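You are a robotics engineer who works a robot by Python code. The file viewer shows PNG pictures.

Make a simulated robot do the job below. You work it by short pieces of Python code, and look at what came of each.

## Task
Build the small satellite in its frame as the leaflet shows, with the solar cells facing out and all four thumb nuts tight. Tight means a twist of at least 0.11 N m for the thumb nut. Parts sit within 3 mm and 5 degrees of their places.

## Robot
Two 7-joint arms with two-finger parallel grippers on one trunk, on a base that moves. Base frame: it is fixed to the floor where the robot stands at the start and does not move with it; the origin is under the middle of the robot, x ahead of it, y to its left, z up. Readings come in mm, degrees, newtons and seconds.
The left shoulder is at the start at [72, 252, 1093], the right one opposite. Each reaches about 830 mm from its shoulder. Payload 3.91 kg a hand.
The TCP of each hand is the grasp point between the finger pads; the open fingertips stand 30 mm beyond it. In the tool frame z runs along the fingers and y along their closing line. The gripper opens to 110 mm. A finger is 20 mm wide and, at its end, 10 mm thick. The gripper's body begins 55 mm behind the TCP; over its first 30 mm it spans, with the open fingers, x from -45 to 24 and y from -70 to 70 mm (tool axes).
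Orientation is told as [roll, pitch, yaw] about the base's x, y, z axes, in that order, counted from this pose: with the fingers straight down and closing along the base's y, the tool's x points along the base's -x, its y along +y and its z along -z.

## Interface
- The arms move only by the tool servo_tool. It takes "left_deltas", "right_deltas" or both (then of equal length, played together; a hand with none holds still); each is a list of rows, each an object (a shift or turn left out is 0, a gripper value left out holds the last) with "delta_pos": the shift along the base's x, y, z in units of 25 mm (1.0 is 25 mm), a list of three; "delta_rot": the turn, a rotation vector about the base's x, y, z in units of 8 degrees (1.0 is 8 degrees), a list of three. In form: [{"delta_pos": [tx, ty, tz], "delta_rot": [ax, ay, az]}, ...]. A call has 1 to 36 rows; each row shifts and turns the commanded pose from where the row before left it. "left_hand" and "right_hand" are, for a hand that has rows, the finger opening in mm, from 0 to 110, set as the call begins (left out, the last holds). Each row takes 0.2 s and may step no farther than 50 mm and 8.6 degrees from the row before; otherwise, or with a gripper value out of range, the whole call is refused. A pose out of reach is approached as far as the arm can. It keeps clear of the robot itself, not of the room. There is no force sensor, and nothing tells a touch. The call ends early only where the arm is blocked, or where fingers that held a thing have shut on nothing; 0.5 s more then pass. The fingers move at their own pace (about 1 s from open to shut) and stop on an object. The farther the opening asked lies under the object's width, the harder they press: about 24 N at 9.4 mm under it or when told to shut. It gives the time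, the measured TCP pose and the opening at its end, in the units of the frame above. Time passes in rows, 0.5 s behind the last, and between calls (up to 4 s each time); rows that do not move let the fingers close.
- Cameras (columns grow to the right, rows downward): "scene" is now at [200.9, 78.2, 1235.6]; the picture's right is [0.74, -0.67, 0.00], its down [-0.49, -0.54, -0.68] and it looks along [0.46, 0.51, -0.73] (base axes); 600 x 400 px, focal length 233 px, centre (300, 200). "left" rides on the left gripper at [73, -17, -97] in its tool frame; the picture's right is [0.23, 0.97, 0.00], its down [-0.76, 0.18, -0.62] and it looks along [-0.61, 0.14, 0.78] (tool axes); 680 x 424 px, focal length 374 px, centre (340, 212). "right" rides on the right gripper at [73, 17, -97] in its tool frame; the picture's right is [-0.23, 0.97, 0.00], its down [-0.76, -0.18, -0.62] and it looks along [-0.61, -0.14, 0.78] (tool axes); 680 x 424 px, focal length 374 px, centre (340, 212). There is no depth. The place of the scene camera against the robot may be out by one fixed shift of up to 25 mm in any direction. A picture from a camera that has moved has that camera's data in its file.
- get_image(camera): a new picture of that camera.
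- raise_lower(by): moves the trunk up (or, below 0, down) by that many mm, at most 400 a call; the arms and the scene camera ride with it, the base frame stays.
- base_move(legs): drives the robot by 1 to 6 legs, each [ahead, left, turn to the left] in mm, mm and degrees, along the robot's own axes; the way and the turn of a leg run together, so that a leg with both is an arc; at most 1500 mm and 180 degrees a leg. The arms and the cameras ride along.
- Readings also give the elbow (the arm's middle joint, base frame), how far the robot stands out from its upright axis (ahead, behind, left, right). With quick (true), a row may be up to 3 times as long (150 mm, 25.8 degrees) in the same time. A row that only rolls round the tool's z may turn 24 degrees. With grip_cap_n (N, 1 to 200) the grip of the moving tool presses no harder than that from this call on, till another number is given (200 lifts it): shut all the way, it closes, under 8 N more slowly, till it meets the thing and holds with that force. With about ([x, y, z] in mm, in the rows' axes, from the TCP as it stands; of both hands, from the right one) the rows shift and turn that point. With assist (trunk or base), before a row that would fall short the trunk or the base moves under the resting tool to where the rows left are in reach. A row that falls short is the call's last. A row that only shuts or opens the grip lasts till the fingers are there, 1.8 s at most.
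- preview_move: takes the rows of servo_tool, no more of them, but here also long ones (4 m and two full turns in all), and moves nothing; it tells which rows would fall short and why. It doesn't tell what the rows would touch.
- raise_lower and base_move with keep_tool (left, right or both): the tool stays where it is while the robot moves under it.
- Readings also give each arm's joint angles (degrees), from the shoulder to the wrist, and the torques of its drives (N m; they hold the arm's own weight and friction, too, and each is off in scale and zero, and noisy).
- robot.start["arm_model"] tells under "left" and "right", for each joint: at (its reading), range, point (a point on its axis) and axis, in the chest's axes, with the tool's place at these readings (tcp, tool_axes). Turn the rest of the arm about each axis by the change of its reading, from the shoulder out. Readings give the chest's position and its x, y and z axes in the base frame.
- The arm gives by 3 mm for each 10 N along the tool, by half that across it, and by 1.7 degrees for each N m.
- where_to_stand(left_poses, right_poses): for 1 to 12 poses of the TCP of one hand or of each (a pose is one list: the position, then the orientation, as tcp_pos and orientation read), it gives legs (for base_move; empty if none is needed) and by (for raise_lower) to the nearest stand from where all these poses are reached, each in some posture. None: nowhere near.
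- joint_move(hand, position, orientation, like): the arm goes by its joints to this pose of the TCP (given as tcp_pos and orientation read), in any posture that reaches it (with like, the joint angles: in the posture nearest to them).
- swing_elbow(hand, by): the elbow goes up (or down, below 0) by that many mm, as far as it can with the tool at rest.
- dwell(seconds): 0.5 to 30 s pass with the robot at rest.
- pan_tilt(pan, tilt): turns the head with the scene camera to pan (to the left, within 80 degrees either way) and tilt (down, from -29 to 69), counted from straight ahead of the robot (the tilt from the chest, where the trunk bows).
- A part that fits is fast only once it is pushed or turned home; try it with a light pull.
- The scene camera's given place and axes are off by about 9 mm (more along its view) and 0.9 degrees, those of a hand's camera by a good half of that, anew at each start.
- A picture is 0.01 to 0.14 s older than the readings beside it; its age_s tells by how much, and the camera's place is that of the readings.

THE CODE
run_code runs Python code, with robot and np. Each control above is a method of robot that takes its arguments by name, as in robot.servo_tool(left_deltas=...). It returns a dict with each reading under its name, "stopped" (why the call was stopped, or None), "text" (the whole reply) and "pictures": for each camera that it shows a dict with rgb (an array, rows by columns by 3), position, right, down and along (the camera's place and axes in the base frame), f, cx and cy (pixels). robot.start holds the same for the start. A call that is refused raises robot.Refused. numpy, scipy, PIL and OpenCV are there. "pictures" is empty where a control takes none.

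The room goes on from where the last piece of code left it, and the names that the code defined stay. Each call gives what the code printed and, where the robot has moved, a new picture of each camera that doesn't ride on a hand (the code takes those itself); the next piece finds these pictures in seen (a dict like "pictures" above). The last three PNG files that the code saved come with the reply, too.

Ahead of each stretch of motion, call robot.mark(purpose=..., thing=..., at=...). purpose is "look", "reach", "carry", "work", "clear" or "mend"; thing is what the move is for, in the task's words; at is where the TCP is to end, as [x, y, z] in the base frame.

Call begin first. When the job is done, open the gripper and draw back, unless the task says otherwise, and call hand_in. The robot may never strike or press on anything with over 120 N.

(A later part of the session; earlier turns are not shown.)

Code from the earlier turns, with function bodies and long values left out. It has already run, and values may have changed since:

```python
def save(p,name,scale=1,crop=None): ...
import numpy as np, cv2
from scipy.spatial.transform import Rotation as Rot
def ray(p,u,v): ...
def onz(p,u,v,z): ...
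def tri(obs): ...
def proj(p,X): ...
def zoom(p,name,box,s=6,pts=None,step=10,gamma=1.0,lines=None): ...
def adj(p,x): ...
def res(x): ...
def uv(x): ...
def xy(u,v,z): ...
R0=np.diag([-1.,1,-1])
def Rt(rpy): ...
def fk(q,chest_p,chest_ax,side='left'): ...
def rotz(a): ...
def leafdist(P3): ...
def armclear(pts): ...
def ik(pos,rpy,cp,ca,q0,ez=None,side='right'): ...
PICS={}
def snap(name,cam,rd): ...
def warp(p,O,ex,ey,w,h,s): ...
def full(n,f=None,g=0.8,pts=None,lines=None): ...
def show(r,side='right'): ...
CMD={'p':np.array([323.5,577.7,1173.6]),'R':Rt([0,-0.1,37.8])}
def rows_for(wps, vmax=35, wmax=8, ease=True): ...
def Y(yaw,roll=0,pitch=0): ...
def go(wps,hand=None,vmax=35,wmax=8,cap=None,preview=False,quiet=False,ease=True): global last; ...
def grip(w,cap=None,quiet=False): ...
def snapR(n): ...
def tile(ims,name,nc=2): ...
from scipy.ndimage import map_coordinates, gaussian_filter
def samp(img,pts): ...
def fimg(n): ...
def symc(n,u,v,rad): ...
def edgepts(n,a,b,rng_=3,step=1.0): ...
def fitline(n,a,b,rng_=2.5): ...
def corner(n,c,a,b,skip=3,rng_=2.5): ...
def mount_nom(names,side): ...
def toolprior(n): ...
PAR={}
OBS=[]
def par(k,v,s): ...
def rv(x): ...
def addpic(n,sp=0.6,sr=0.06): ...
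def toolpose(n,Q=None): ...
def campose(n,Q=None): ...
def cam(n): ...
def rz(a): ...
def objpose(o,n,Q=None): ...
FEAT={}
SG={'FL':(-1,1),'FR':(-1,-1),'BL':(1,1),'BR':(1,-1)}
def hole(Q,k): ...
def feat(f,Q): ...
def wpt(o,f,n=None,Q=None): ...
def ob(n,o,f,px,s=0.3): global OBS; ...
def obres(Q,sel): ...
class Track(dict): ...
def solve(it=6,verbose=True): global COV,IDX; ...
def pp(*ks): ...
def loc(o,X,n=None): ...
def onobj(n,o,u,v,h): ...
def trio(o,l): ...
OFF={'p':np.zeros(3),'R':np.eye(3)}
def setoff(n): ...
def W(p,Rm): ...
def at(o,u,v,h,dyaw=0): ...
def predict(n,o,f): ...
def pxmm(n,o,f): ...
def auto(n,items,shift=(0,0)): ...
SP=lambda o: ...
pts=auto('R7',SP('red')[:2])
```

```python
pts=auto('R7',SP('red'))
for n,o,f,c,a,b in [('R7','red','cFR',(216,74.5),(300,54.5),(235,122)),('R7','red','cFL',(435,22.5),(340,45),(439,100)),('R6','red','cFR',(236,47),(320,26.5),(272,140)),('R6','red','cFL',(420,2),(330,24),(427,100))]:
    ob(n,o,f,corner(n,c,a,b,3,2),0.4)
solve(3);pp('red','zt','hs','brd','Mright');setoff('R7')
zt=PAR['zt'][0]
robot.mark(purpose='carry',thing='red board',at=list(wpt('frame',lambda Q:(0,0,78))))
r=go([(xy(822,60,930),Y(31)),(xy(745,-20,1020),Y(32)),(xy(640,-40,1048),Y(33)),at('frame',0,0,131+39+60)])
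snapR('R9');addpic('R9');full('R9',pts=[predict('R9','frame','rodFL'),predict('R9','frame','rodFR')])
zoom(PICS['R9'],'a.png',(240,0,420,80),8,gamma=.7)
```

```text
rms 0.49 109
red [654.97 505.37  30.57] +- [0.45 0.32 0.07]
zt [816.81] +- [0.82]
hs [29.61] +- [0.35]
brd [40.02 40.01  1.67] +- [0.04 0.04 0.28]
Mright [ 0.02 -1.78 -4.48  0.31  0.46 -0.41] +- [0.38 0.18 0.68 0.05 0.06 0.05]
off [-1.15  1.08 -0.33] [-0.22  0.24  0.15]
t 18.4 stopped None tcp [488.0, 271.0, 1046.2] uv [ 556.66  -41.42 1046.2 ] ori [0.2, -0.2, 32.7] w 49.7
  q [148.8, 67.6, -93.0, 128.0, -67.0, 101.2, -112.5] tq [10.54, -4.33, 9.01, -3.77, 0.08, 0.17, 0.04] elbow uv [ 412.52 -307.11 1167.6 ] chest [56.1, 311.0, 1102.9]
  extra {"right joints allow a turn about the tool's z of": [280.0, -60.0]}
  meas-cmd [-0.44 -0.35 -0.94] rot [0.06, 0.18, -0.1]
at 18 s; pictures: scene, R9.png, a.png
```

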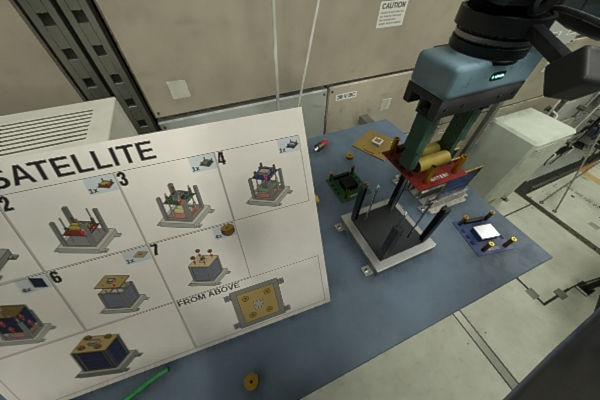

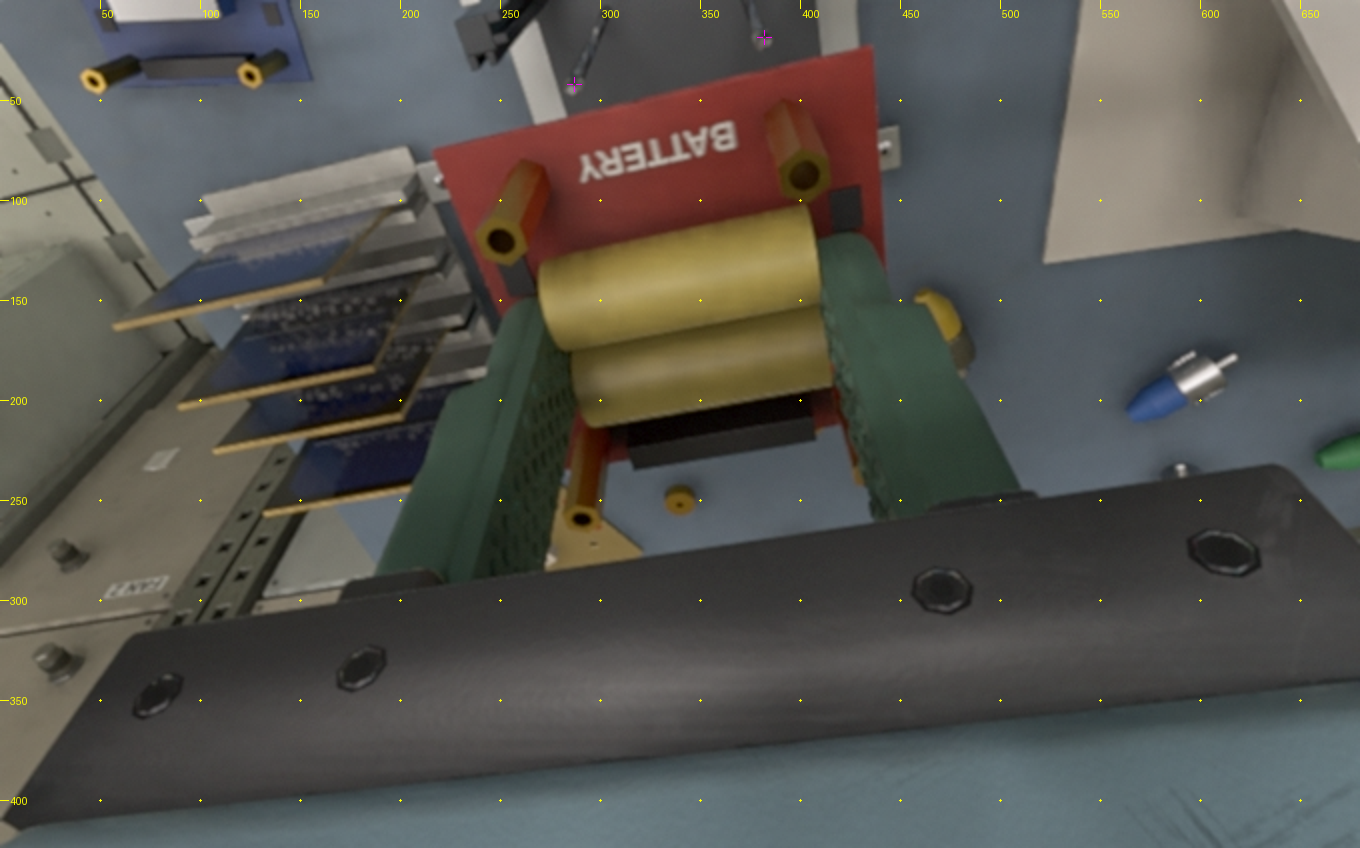

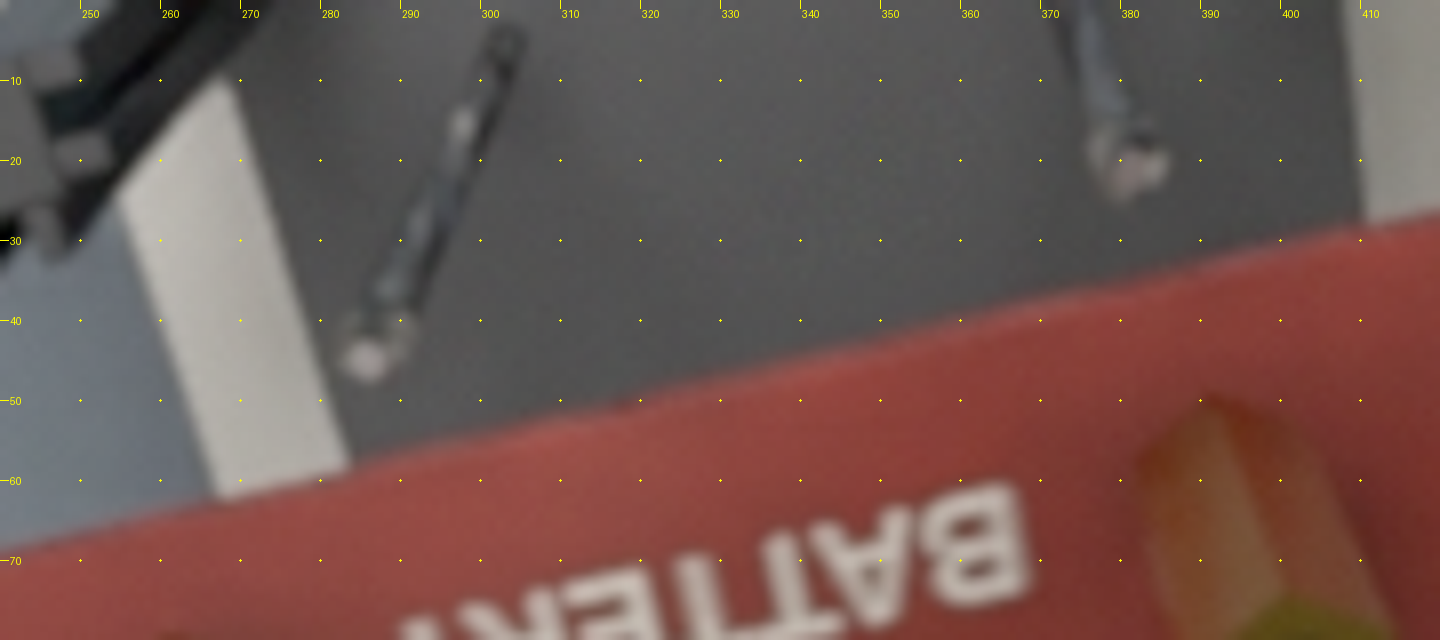

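```python
def obedge(n,o,fa,fb,s=0.35,rng_=2.5):
    a=predict(n,o,fa);b=predict(n,o,fb);nn,c=fitline(n,a,b,rng_)
    for f in(fa,fb): ob(n,o,f,(nn[0],nn[1],c),s)
    return [a,b]
def obline(n,o,a,b,mk,s=0.35,rng_=2):
    # image segment a-b lies on model line mk(Q,t)
    nn,c=fitline(n,a,b,rng_);ts=np.linspace(-150,150,601);pr=proj(cam(n),np.array([wpt(o,lambda Q:mk(Q,t),n) for t in ts]))
    for e in(a,b):
        t=ts[np.linalg.norm(pr-e,axis=1).argmin()];ob(n,o,lambda Q,t=t:mk(Q,t),(nn[0],nn[1],c),s)
plL=lambda Q,t:(t,Q['plate'][0],Q['plate'][1]);plR=lambda Q,t:(t,-Q['plate'][0],Q['plate'][1]);plB=lambda Q,t:(Q['plate'][0],t,Q['plate'][1]);plF=lambda Q,t:(-Q['plate'][0],t,Q['plate'][1])
flL=lambda Q,t:(t,50,Q['floorh'][0]);flR=lambda Q,t:(t,-50,Q['floorh'][0]);flB=lambda Q,t:(50,t,Q['floorh'][0]);flF=lambda Q,t:(-50,t,Q['floorh'][0])
def heldboard(n,h,cs=True):
    pts=auto(n,[(h,'spFL'),(h,'spFR')]);solve(2,False)
    for f,g1,g2 in(('cFR',(-40,0),(-20,-40)),('cFL',(-40,0),(-20,40))):
        c=corner(n,predict(n,h,f),predict(n,h,lambda Q:(*g1,1.7)),predict(n,h,lambda Q:(*g2,1.7)),3,2.5);ob(n,h,f,c,.4);pts.append(c)
    return pts
n='R9';par('heldred',[0.8,0,-39,0,0,0],np.array([2,2,2,1,1,1]))
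pts=heldboard(n,'heldred')+auto(n,[('heldred','spBR'),('blue','spBL'),('blue','spBR'),('nut1','nut')])
obline(n,'frame',(256,27),(266,59),plR);obline(n,'frame',(270,14),(282.5,55),flR);obline(n,'frame',(408,2),(410.3,25),flL);obline(n,'frame',(427,2),(428.5,21),plL)
ob(n,'frame','rodFR',(286.7,43.3),.6);ob(n,'frame','rodFL',(381,20.3),.6);ob(n,'frame','rodbFR',(303.3,4.7),.6)
ob('L0','frame','rodbFR',(142,116),.6);ob('R1','frame','rodbFR',(364.5,52),.6);ob('L0','frame','rodbBL',(213.6,147),.6)
obline('R1','frame',(400,111),(436,89),flB);obline('R1','frame',(350,73),(375,108),flR);obline('R1','frame',(347,42),(400,3),flF);obline('R0','frame',(575,62),(615,30),flB)
solve(4);pp('heldred','frame','zt','rodh','floorh','plate','TR9');setoff(n)
def rel(n,h):
    t,Rm=objpose(h,n);tf,Rf=objpose('frame',n);print('held in frame',Rf.T@(t-tf),np.degrees(Rot.from_matrix(Rf.T@Rm).as_rotvec()))
rel(n,'heldred')
a=zoom(PICS[n],None,(215,0,275,50),12,gamma=.5,step=5,pts=[predict(n,'frame',lambda Q:(u,v,120)) for u in(-50,-45,-40) for v in (-50,-45,-40)]);b=zoom(PICS[n],None,(400,0,460,90),8,gamma=.7,pts=[predict(n,'frame','tabBLf'),predict(n,'frame','tabBLb')]);tile([a,b],'a.png')
zoom(PICS[n],'b.png',(40,60,260,270),6,gamma=.7)
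```

```text
rms 0.47 139
heldred [  0.93  -0.16 -39.06  -0.01  -0.15  -0.07] +- [0.33 0.13 0.69 0.18 0.14 0.09]
frame [487.38 272.42  32.93] +- [0.44 0.31 0.1 ]
zt [816.75] +- [0.75]
rodh [130.75] +- [0.59]
floorh [25.98] +- [0.53]
plate [64.51 19.99] +- [0.13 0.6 ]
TR9 [-0.52  0.15 -0.08  0.    0.02  0.03] +- [0.32 0.32 0.33 0.05 0.05 0.04]
off [-0.84 -0.17 -0.52] [-0.01  0.17 -0.06]
held in frame [  0.56  -1.23 190.81] [ 0.13 -0.32 -0.26]
at 18 s; pictures: a.png, b.png
```

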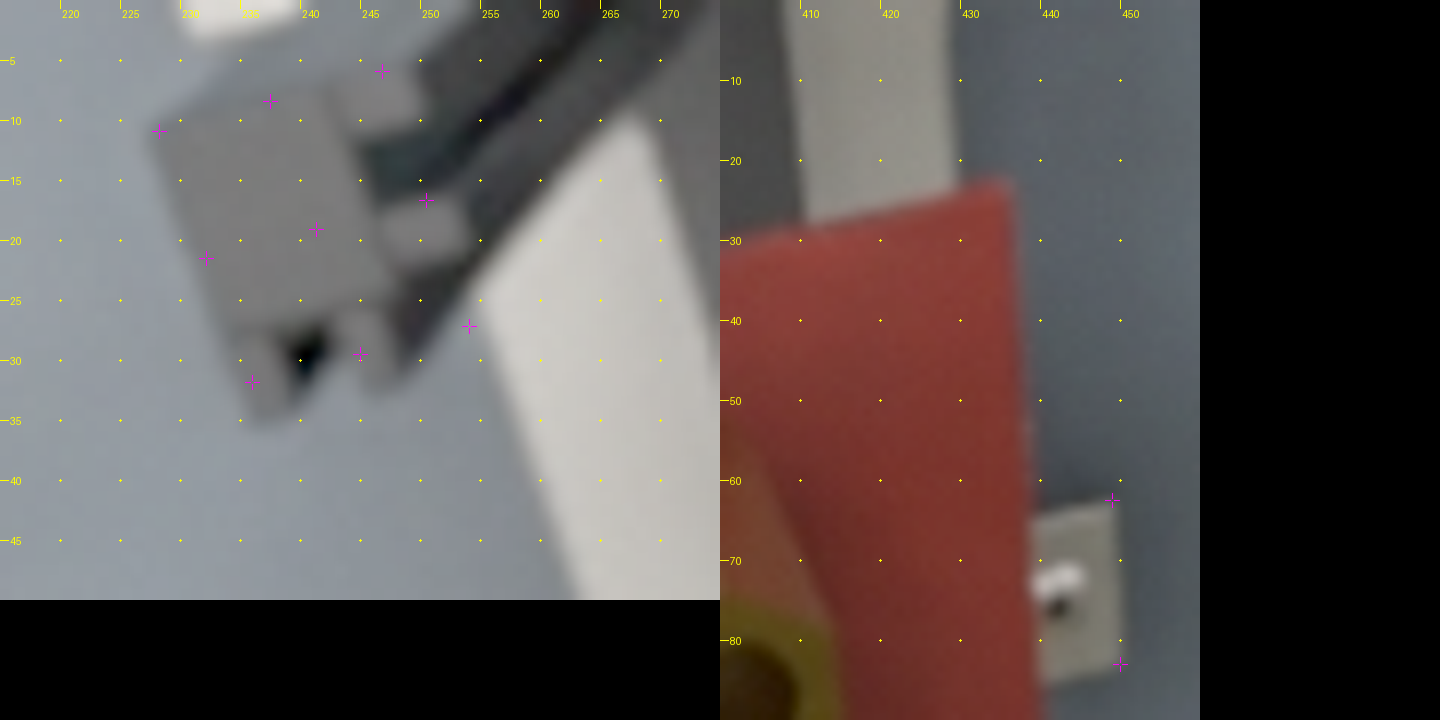

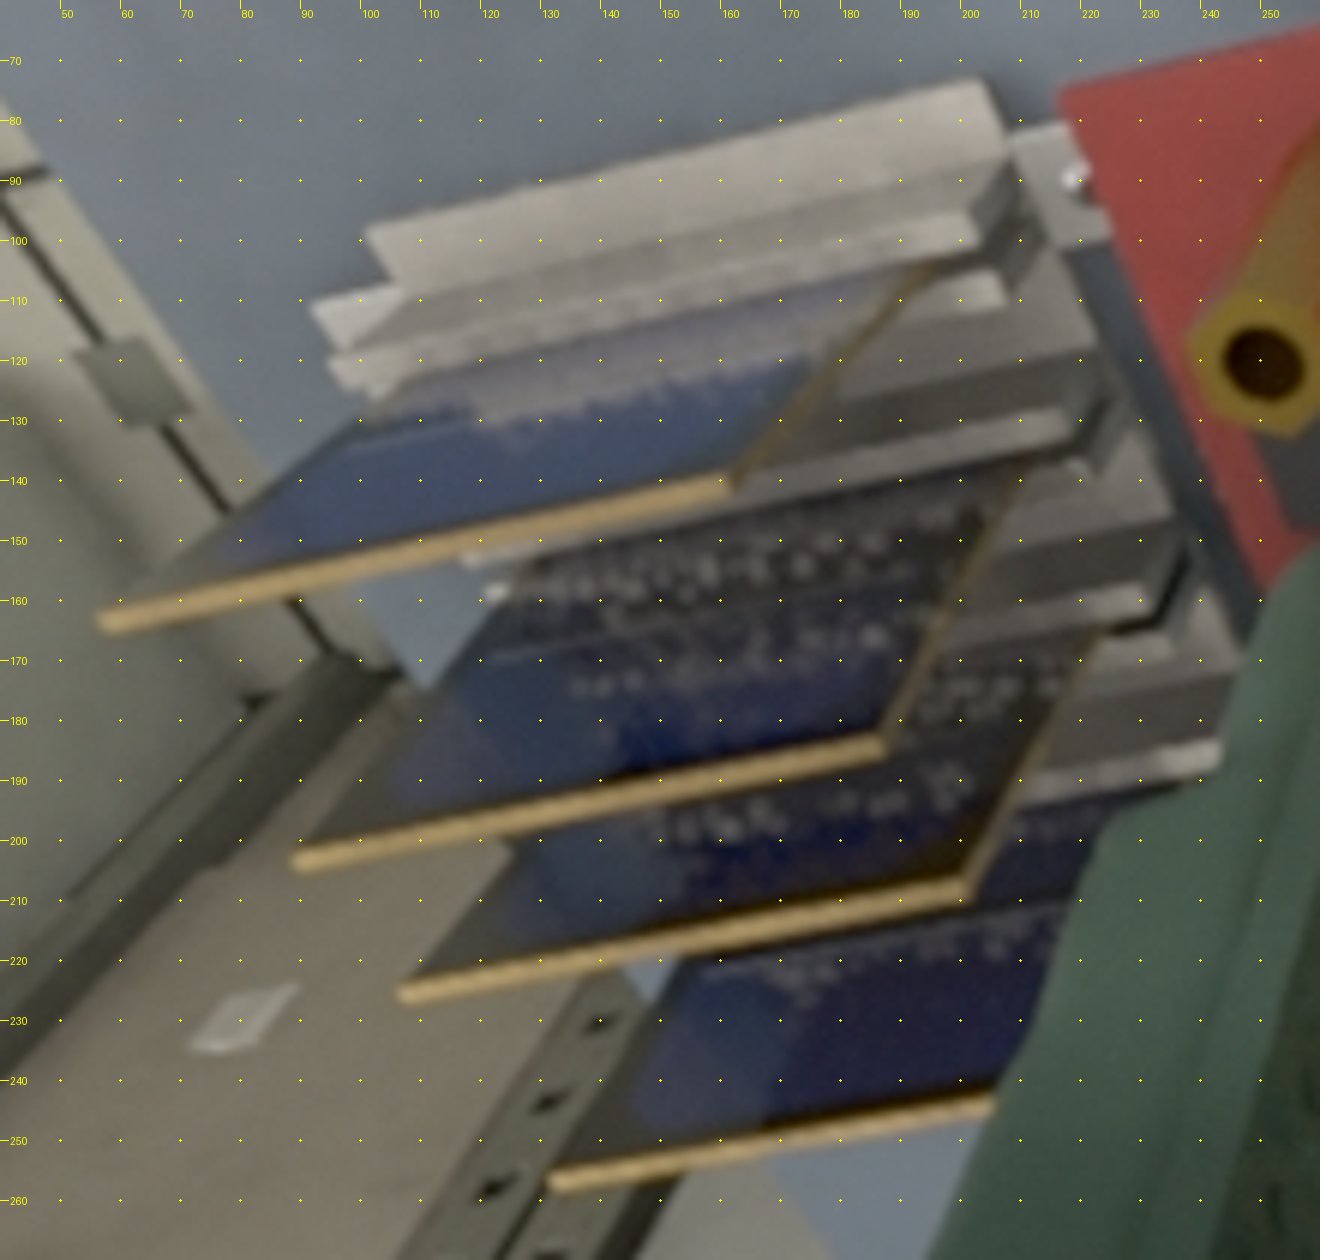

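```python
def free(name,l,s=0.5):
    if name not in PAR:
        x,e=tri([(cam(n),*px) for n,px in l]);par(name,x,50)
    for n,px in l: ob(n,'world',name,px,s)
free('p1R',[('R0',(422.3,188)),('L0',(6.8,232.5)),('R1',(250.5,199)),('R9',(56,164.2))])
free('p2R',[('R0',(441.3,206)),('R1',(271,218.7)),('R9',(88.6,204))])
free('p3R',[('R0',(452.5,216.7)),('R1',(282.5,230.8)),('R9',(106.3,225.9))])
free('p4R',[('R0',(469.5,232.5)),('R1',(300.7,248.5)),('R9',(131.5,257.2))])
free('p1L',[('R0',(486.3,142)),('R1',(307,165)),('R9',(162.3,140.2))])
free('p2L',[('R1',(326.2,187.8)),('R0',(499.3,166.8)),('R9',(187.3,184))])
free('p3L',[('R1',(337.8,201)),('R0',(508,180.8)),('R9',(201.5,207.9))])
free('foot',[('R1',corner('R1',(551.5,74),(538,15),(610,44))),('R9',corner('R9',(521.5,131.5),(535,30),(600,121)))],.4)
for f,c,a,b in(('tabBLf',(449.5,62.5),(441,64.5),(450,80)),('tabBLb',(450.3,83.3),(449.7,66),(442,85.2))): ob('R9','frame',f,corner('R9',c,a,b,2,1.5),.45)
ob('R9','frame','postFR',(226.8,10.2),.5);ob('L0','frame','postFR',(63,150.5),.6);ob('R1','frame','postBL',(481.7,108.5),.6);ob('L0','frame','postBL',(216.8,202.5),.6);ob('R1','frame','postBR',(389.5,160),.6)
solve(4);pp('posth','lidd','p1R','p1L','p2R','p2L','p3R','p3L','p4R','foot');setoff('R9');rel('R9','heldred')
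def hat(h,u,v,z,dyaw=0,o='frame',tilt=(0,0,0)):
    tf,Rf=objpose(o,None);x=PAR[h];H=Rf@rv(tilt)@rz(dyaw)@rv(x[3:]).T
    return W(tf+Rf@np.array([u,v,z])-H@x[:3],H@R0)
r=go([hat('heldred',0,0,137)],vmax=20)
n='R10';snapR(n);addpic(n)
full(n,pts=[predict(n,'world',k) for k in('p1R','p1L','p2R','p2L','p3R','p3L','foot')]+[predict(n,'frame',k) for k in('postFR','postFL')])
```

```text
rms 0.64 170
  out ('R0', 'world', 'p2L') [-0.08 -1.73]
  out ('R1', 'world', 'p3L') [-1.74  1.54]
  out ('R0', 'world', 'p3L') [-0.2  -2.37]
posth [120.1] +- [0.67]
lidd [50.46  3.69] +- [0.13 0.54]
p1R [618.62  99.44 916.14] +- [0.86 0.57 1.05]
p1L [572.39 170.34 917.1 ] +- [0.8  0.41 1.21]
p2R [649.9  119.48 915.7 ] +- [1.08 0.55 1.25]
p2L [611.48 188.01 907.26] +- [1.39 0.5  1.81]
p3R [669.59 131.79 915.57] +- [1.18 0.53 1.28]
p3L [636.26 200.33 901.89] +- [1.93 0.55 2.27]
p4R [700.49 151.89 915.73] +- [1.36 0.51 1.36]
foot [510.72 460.27 820.09] +- [1.55 2.89 4.8 ]
off [-0.85 -0.15 -0.54] [-0.01  0.17 -0.07]
held in frame [  0.56  -1.23 190.79] [ 0.12 -0.33 -0.28]
t 19.7 stopped None tcp [485.6, 273.5, 993.9] uv [556.03 -38.01 993.9 ] ori [-0.3, 0.1, 33.2] w 49.7
  q [142.0, 68.9, -95.4, 131.9, -74.4, 96.1, -112.1] tq [9.98, -2.92, 9.26, -3.01, -0.17, 0.18, 0.05] elbow uv [ 414.29 -306.6  1145.  ] chest [56.0, 311.0, 1103.0]
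  extra {"right joints allow a turn about the tool's z of": [280.0, -60.0]}
  meas-cmd [-1.84  1.24  0.54] rot [-0.25, -0.05, 0.12]
at 20 s; pictures: scene, R10.png
```

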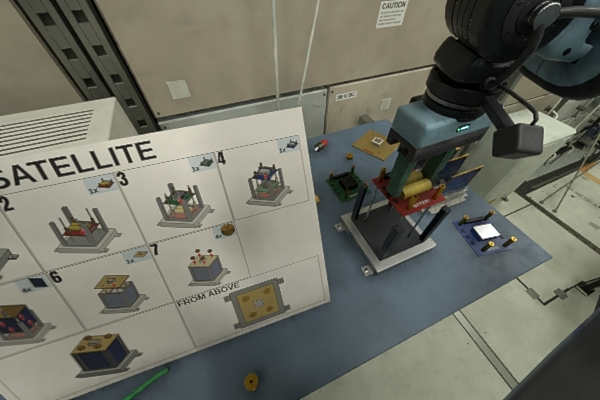

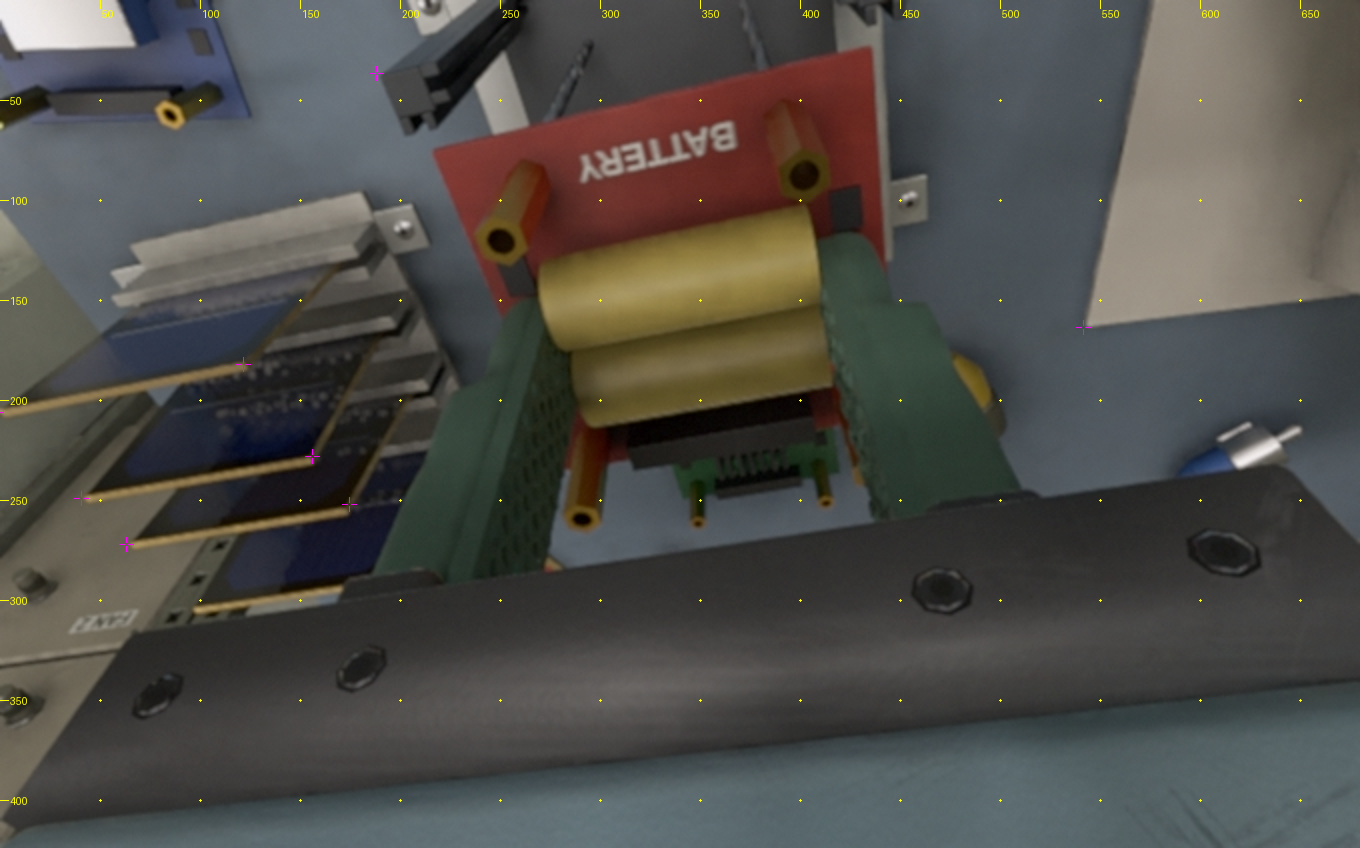

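```python
OBS=[o for o in OBS if not(o[0]=='R0' and o[2] in('p2L','p3L'))]
a=zoom(PICS[n],None,(180,0,310,80),8,gamma=.5,step=5);b=zoom(PICS[n],None,(350,0,480,135),5,gamma=.6);c=zoom(PICS[n],None,(0,160,208,320),5,gamma=.6)
tile([a,b],'a.png',1);c.save('b.png')
```

```text
at 20 s; pictures: a.png, b.png
```

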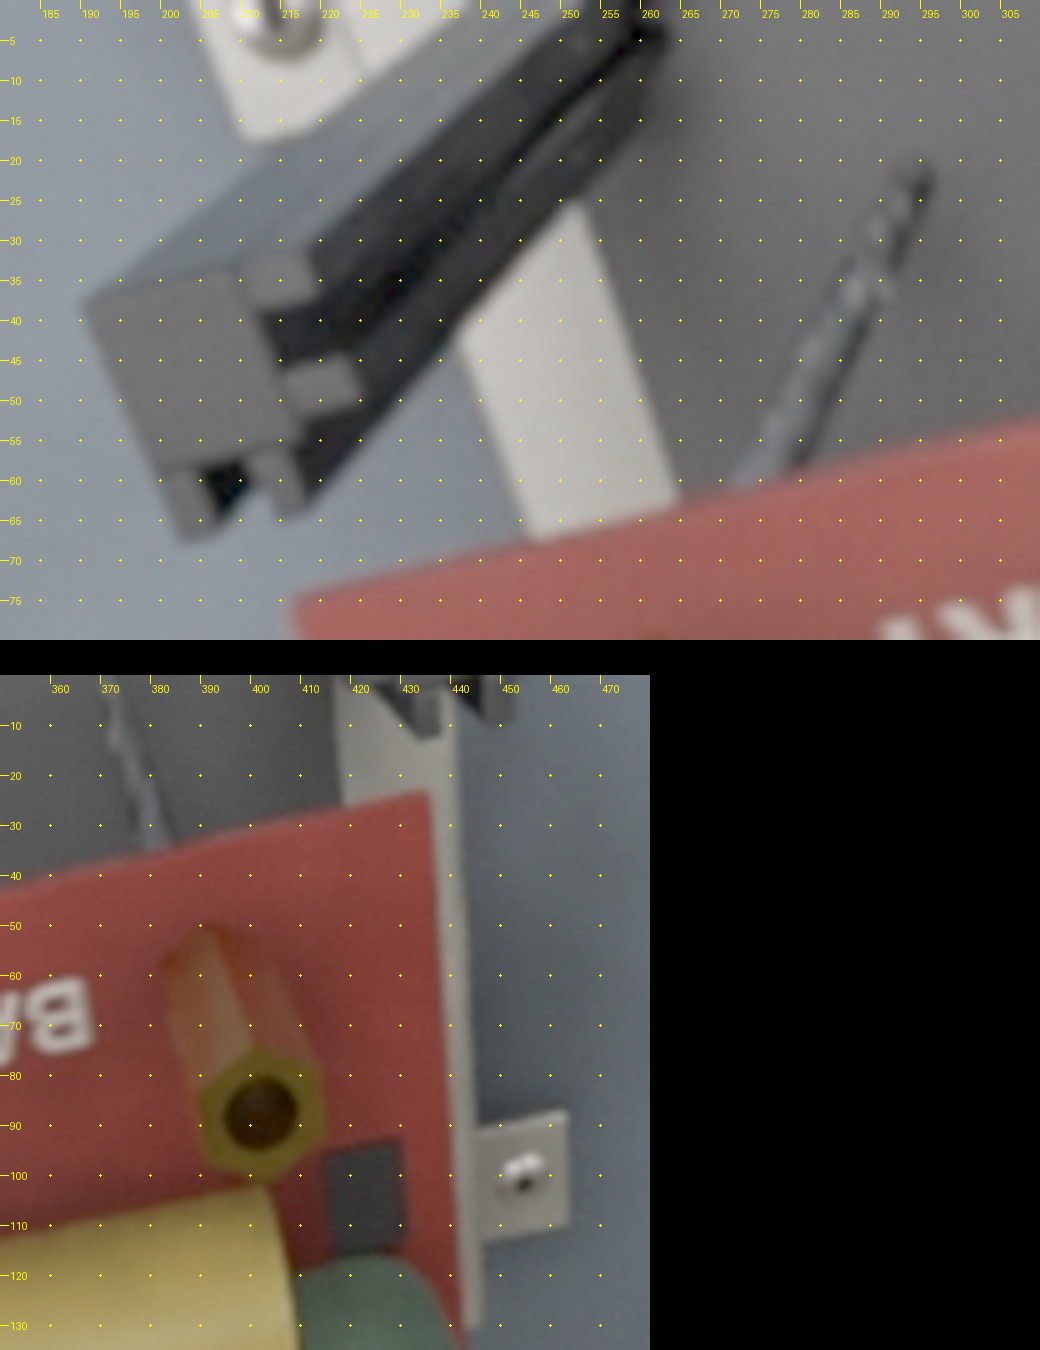

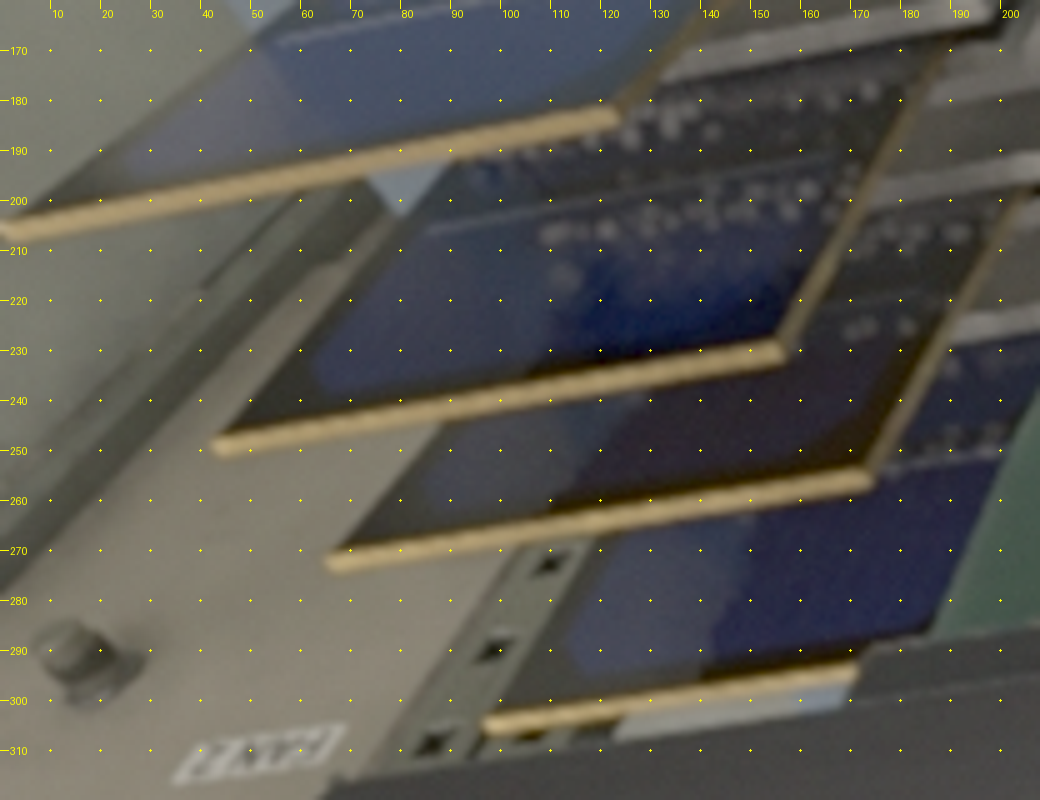

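```python
par('pw',50,.4)
for k,(a,b) in SG.items(): FEAT['post'+k]=lambda Q,a=a,b=b:(a*Q['pw'][0],b*Q['pw'][0],Q['posth'][0])
n='R10';heldboard(n,'heldred');auto(n,[('heldred','spBR'),('blue','spBL')])
ob(n,'frame','postFR',(189.8,37.8),.4);ob(n,'frame','rodbFR',(294.5,22),.6)
for k,px in dict(p1L=(123.6,183),p2L=(157,230),p3L=(174.5,255.5),p2R=(42.4,249.2),p3R=(65.2,272.6),p4R=(96,305)).items(): ob(n,'world',k,px,.5)
ob(n,'world','foot',corner(n,(542,164),(560,80),(620,154.5)),.4)
for f,c,a,b in(('tabBLf',(463.8,87),(448,90),(464,107)),('tabBLb',(464,110),(463.8,90),(449,113))): ob(n,'frame',f,corner(n,c,a,b,2,1.5),.45)
obline(n,'frame',(238,45),(245.5,65),plR);obline(n,'frame',(254,29),(264,60),flR);obline(n,'frame',(417,4),(418.5,24),flL);obline(n,'frame',(441.3,12),(444.8,86),plL)
def oblinepx(n,o,a,b,mk,s=.5):
    a=np.array(a,float);b=np.array(b,float);t_=(b-a)/np.linalg.norm(b-a);nn=np.array([-t_[1],t_[0]]);c=nn@a
    ts=np.linspace(-150,150,601);pr=proj(cam(n),np.array([wpt(o,lambda Q:mk(Q,t),n) for t in ts]))
    for e in(a,b):
        t=ts[np.linalg.norm(pr-e,axis=1).argmin()];ob(n,o,lambda Q,t=t:mk(Q,t),(nn[0],nn[1],c),s)
rodl=lambda k:(lambda Q,t:(*hole(Q,k),t))
oblinepx(n,'frame',(276,58.5),(286.3,38.5),rodl('FR'));oblinepx(n,'frame',(380.7,33),(372.5,3),rodl('FL'))
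solve(4);pp('posth','pw','rodh','frame','TR10','heldred');setoff(n);rel('R9','heldred');rel(n,'heldred')
```

```text
rms 0.47 197
posth [120.43] +- [0.59]
pw [50.3] +- [0.12]
rodh [130.81] +- [0.57]
frame [487.35 272.47  32.96] +- [0.41 0.28 0.08]
TR10 [ 0.06 -0.53 -0.03 -0.01 -0.03 -0.05] +- [0.29 0.28 0.29 0.05 0.05 0.04]
heldred [  0.93  -0.19 -39.14  -0.08  -0.15  -0.07] +- [0.32 0.11 0.68 0.13 0.11 0.07]
off [-1.3   1.31 -0.2 ] [-0.16 -0.13  0.12]
held in frame [  0.63  -1.21 190.68] [ 0.06 -0.31 -0.3 ]
held in frame [  0.54   1.21 137.27] [-0.35 -0.17  0.17]
at 20 s; pictures: none, as the robot has not moved
```

```python
def gray(n):
    g=fimg(n).mean(-1);return np.clip(255*(g/255)**.6,0,255).astype(np.float32)
def track(nr,n,hw=6,sw=6,thr=.9):
    A=gray(nr);B=gray(n);sh={};cnt=0
    for (m,o,f,px,s) in [x for x in OBS if x[0]==nr and len(x[3])==2 and x[1]!='tool']:
        g=px+predict(n,o,f)-predict(nr,o,f)
        if min(px[0],px[1],g[0],g[1])<hw or max(px[0],g[0])>680-hw: continue
        T_=cv2.getRectSubPix(A,(2*hw+1,2*hw+1),(float(px[0]-.5),float(px[1]-.5)));ok=True
        for it,w in enumerate((sw,1,1)):
            S_=cv2.getRectSubPix(B,(2*(hw+w)+1,2*(hw+w)+1),(float(g[0]-.5),float(g[1]-.5)));M=cv2.matchTemplate(S_,T_,cv2.TM_CCOEFF_NORMED);j,i=np.unravel_index(M.argmax(),M.shape)
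            if it==0: g=g+[i-w,j-w];continue
            gx=(M[1,2]-M[1,0])/2;gy=(M[2,1]-M[0,1])/2;Hh=np.array([[M[1,2]-2*M[1,1]+M[1,0],(M[2,2]+M[0,0]-M[0,2]-M[2,0])/4],[0,M[2,1]-2*M[1,1]+M[0,1]]]);Hh[1,0]=Hh[0,1]
            if np.linalg.det(Hh)<=0: ok=False;break
            g=g-np.clip(np.linalg.solve(Hh,[gx,gy]),-1,1)
        if ok and M.max()>thr: ob(n,o,f,g,s);cnt+=1
    solve(3,False);return cnt
def remeasure(nr,n,h=None):
    snapR(n);addpic(n);c=track(nr,n);solve(3);print('tracked',c);setoff(n)
    if h: rel(n,h)
r=go([hat('heldred',0,0,135)])
remeasure('R10','R11','heldred')
```

```text
t 20.4 stopped None tcp [487.9, 272.1, 991.0] uv [557.18 -40.45 991.  ] ori [0.4, 0.1, 32.7] w 49.7
  q [141.5, 69.8, -95.4, 132.0, -74.5, 95.6, -112.3] tq [10.74, -3.58, 9.42, -2.23, -0.17, 0.16, 0.04] elbow uv [ 411.76 -309.36 1141.6 ] chest [56.1, 310.9, 1103.0]
  extra {"right joints allow a turn about the tool's z of": [280.0, -60.0]}
  meas-cmd [ 0.02  1.28 -0.09] rot [0.14, -0.0, -0.21]
rms 0.49 212
tracked 15
off [-0.79  0.42 -0.37] [ 0.09  0.02 -0.18]
held in frame [ -0.18  -0.89 134.8 ] [ 0.37  0.   -0.27]
at 20 s; pictures: scene
```

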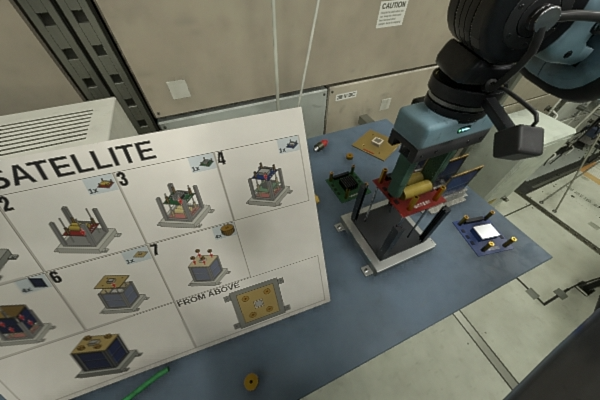

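```python
def nudge(du,dv,dz,drot=(0,0,0),o='frame',**kw):
    Rf=objpose(o,None)[1];return go([(CMD['p']+Rf@np.array([du,dv,dz]),rv(Rf@np.array(drot,float))@CMD['R'])],**kw)
r=nudge(0.1,0.7,-1.8)
remeasure('R10','R12','heldred')
```

```text
t 21.0 stopped None tcp [487.4, 272.8, 989.2] uv [557.15 -39.59 989.2 ] ori [0.3, 0.1, 32.8] w 49.7
  q [141.3, 69.6, -95.5, 132.0, -74.7, 95.5, -112.2] tq [9.8, -3.0, 9.45, -2.47, -0.18, -0.01, 0.07] elbow uv [ 412.11 -311.74 1139.7 ] chest [56.1, 311.0, 1103.0]
  extra {"right joints allow a turn about the tool's z of": [280.0, -60.0]}
  meas-cmd [-0.18  1.34 -0.09] rot [0.05, -0.06, -0.11]
rms 0.51 228
tracked 16
off [-0.47  0.93  0.02] [ 0.04 -0.04 -0.08]
held in frame [  0.41   0.07 133.39] [ 0.31 -0.03 -0.14]
at 21 s; pictures: scene
```

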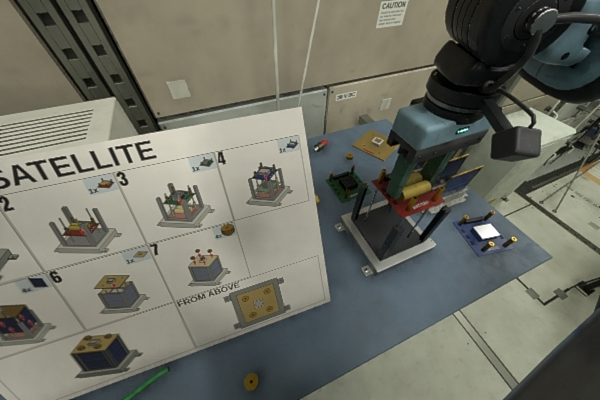

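```python
r=nudge(-0.25,0,-8,vmax=2.5)
snapR('R13')
def heldcheck(nr,n,h):
    out=[]
    for (m,o,f,px,s) in OBS:
        if m==nr and o==h and isinstance(f,str) and f[:2] in('sp','lh'): out.append(symc(n,*px,pxmm(nr,o,f)*3.1)-px)
    print('held shift px',np.array(out).round(2).tolist())
heldcheck('R10','R13','heldred')
addpic('R13');print(track('R10','R13'));setoff('R13');rel('R13','heldred');full('R13')
```

```text
t 22.2 stopped None tcp [485.9, 272.6, 982.3] uv [555.78 -38.93 982.3 ] ori [0.3, 0.1, 32.8] w 49.7
  q [140.3, 69.8, -95.9, 132.5, -75.9, 94.6, -112.1] tq [10.08, -2.6, 9.5, -2.68, -0.1, 0.03, 0.05] elbow uv [ 409.44 -309.99 1137.  ] chest [56.1, 311.0, 1103.0]
  extra {"right joints allow a turn about the tool's z of": [280.0, -60.0]}
  meas-cmd [-1.47  1.27  1.01] rot [0.05, -0.06, -0.11]
held shift px [[0.13, 0.32], [0.0, 0.07], [-0.02, 0.04]]
13
off [-0.78  1.19  0.14] [ 0.01  0.   -0.09]
held in frame [  0.03   0.41 125.51] [ 0.31  0.02 -0.15]
at 22 s; pictures: scene, R13.png
```

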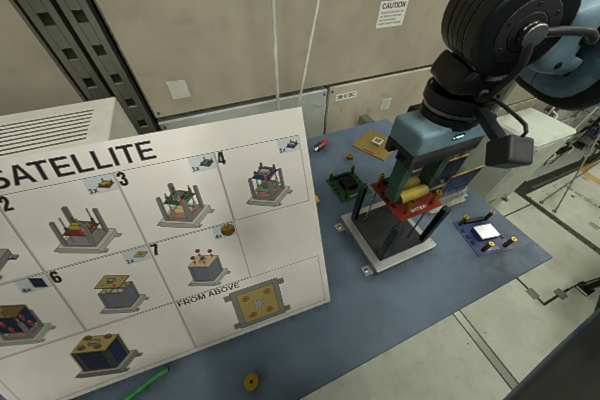

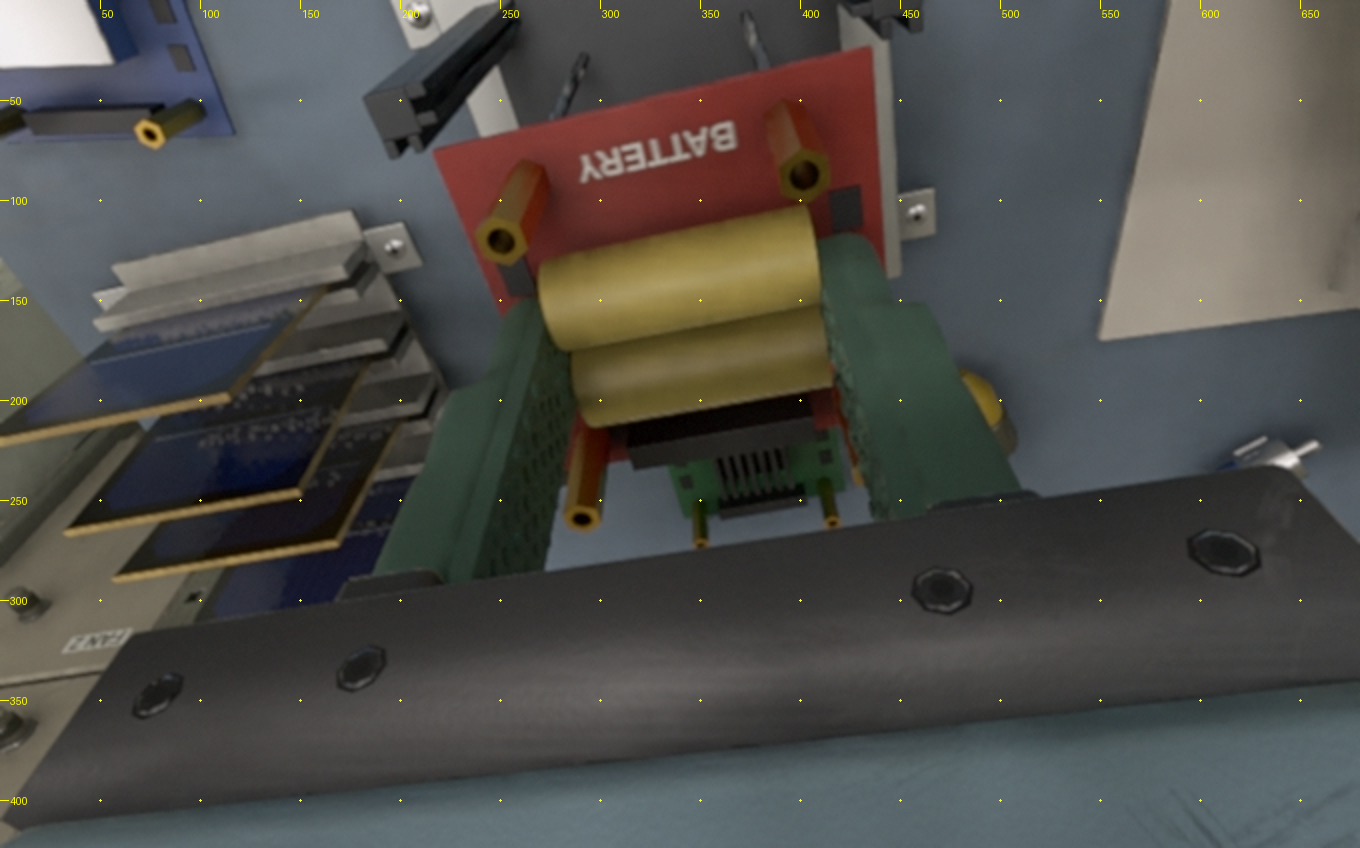

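```python
r=nudge(0,-0.3,-85.5,vmax=12)
snapR('R14');heldcheck('R10','R14','heldred');snap('S14','scene',r)
full('R14');zoom(PICS['S14'],'a.png',(330,90,530,280),7,gamma=.6)
```

```text
t 24.3 stopped None tcp [486.5, 270.9, 895.3] uv [555.35 -40.68 895.3 ] ori [0.3, 0.1, 32.8] w 49.7
  q [131.1, 70.7, -103.4, 134.6, -89.5, 85.0, -111.6] tq [10.44, -1.89, 9.75, -0.58, -0.1, 0.12, 0.1] elbow uv [ 412.2  -312.88 1112.9 ] chest [56.1, 311.0, 1103.1]
  extra {"right joints allow a turn about the tool's z of": [280.0, -60.0]}
  meas-cmd [-1.04 -0.17 -0.49] rot [0.05, -0.06, -0.11]
symc far R14 [402.27  87.9 ] [407.42  99.9 ]
held shift px [[0.0, 0.0], [0.06, 0.09], [-3.95, -1.12]]
at 24 s; pictures: scene, R14.png, a.png
```

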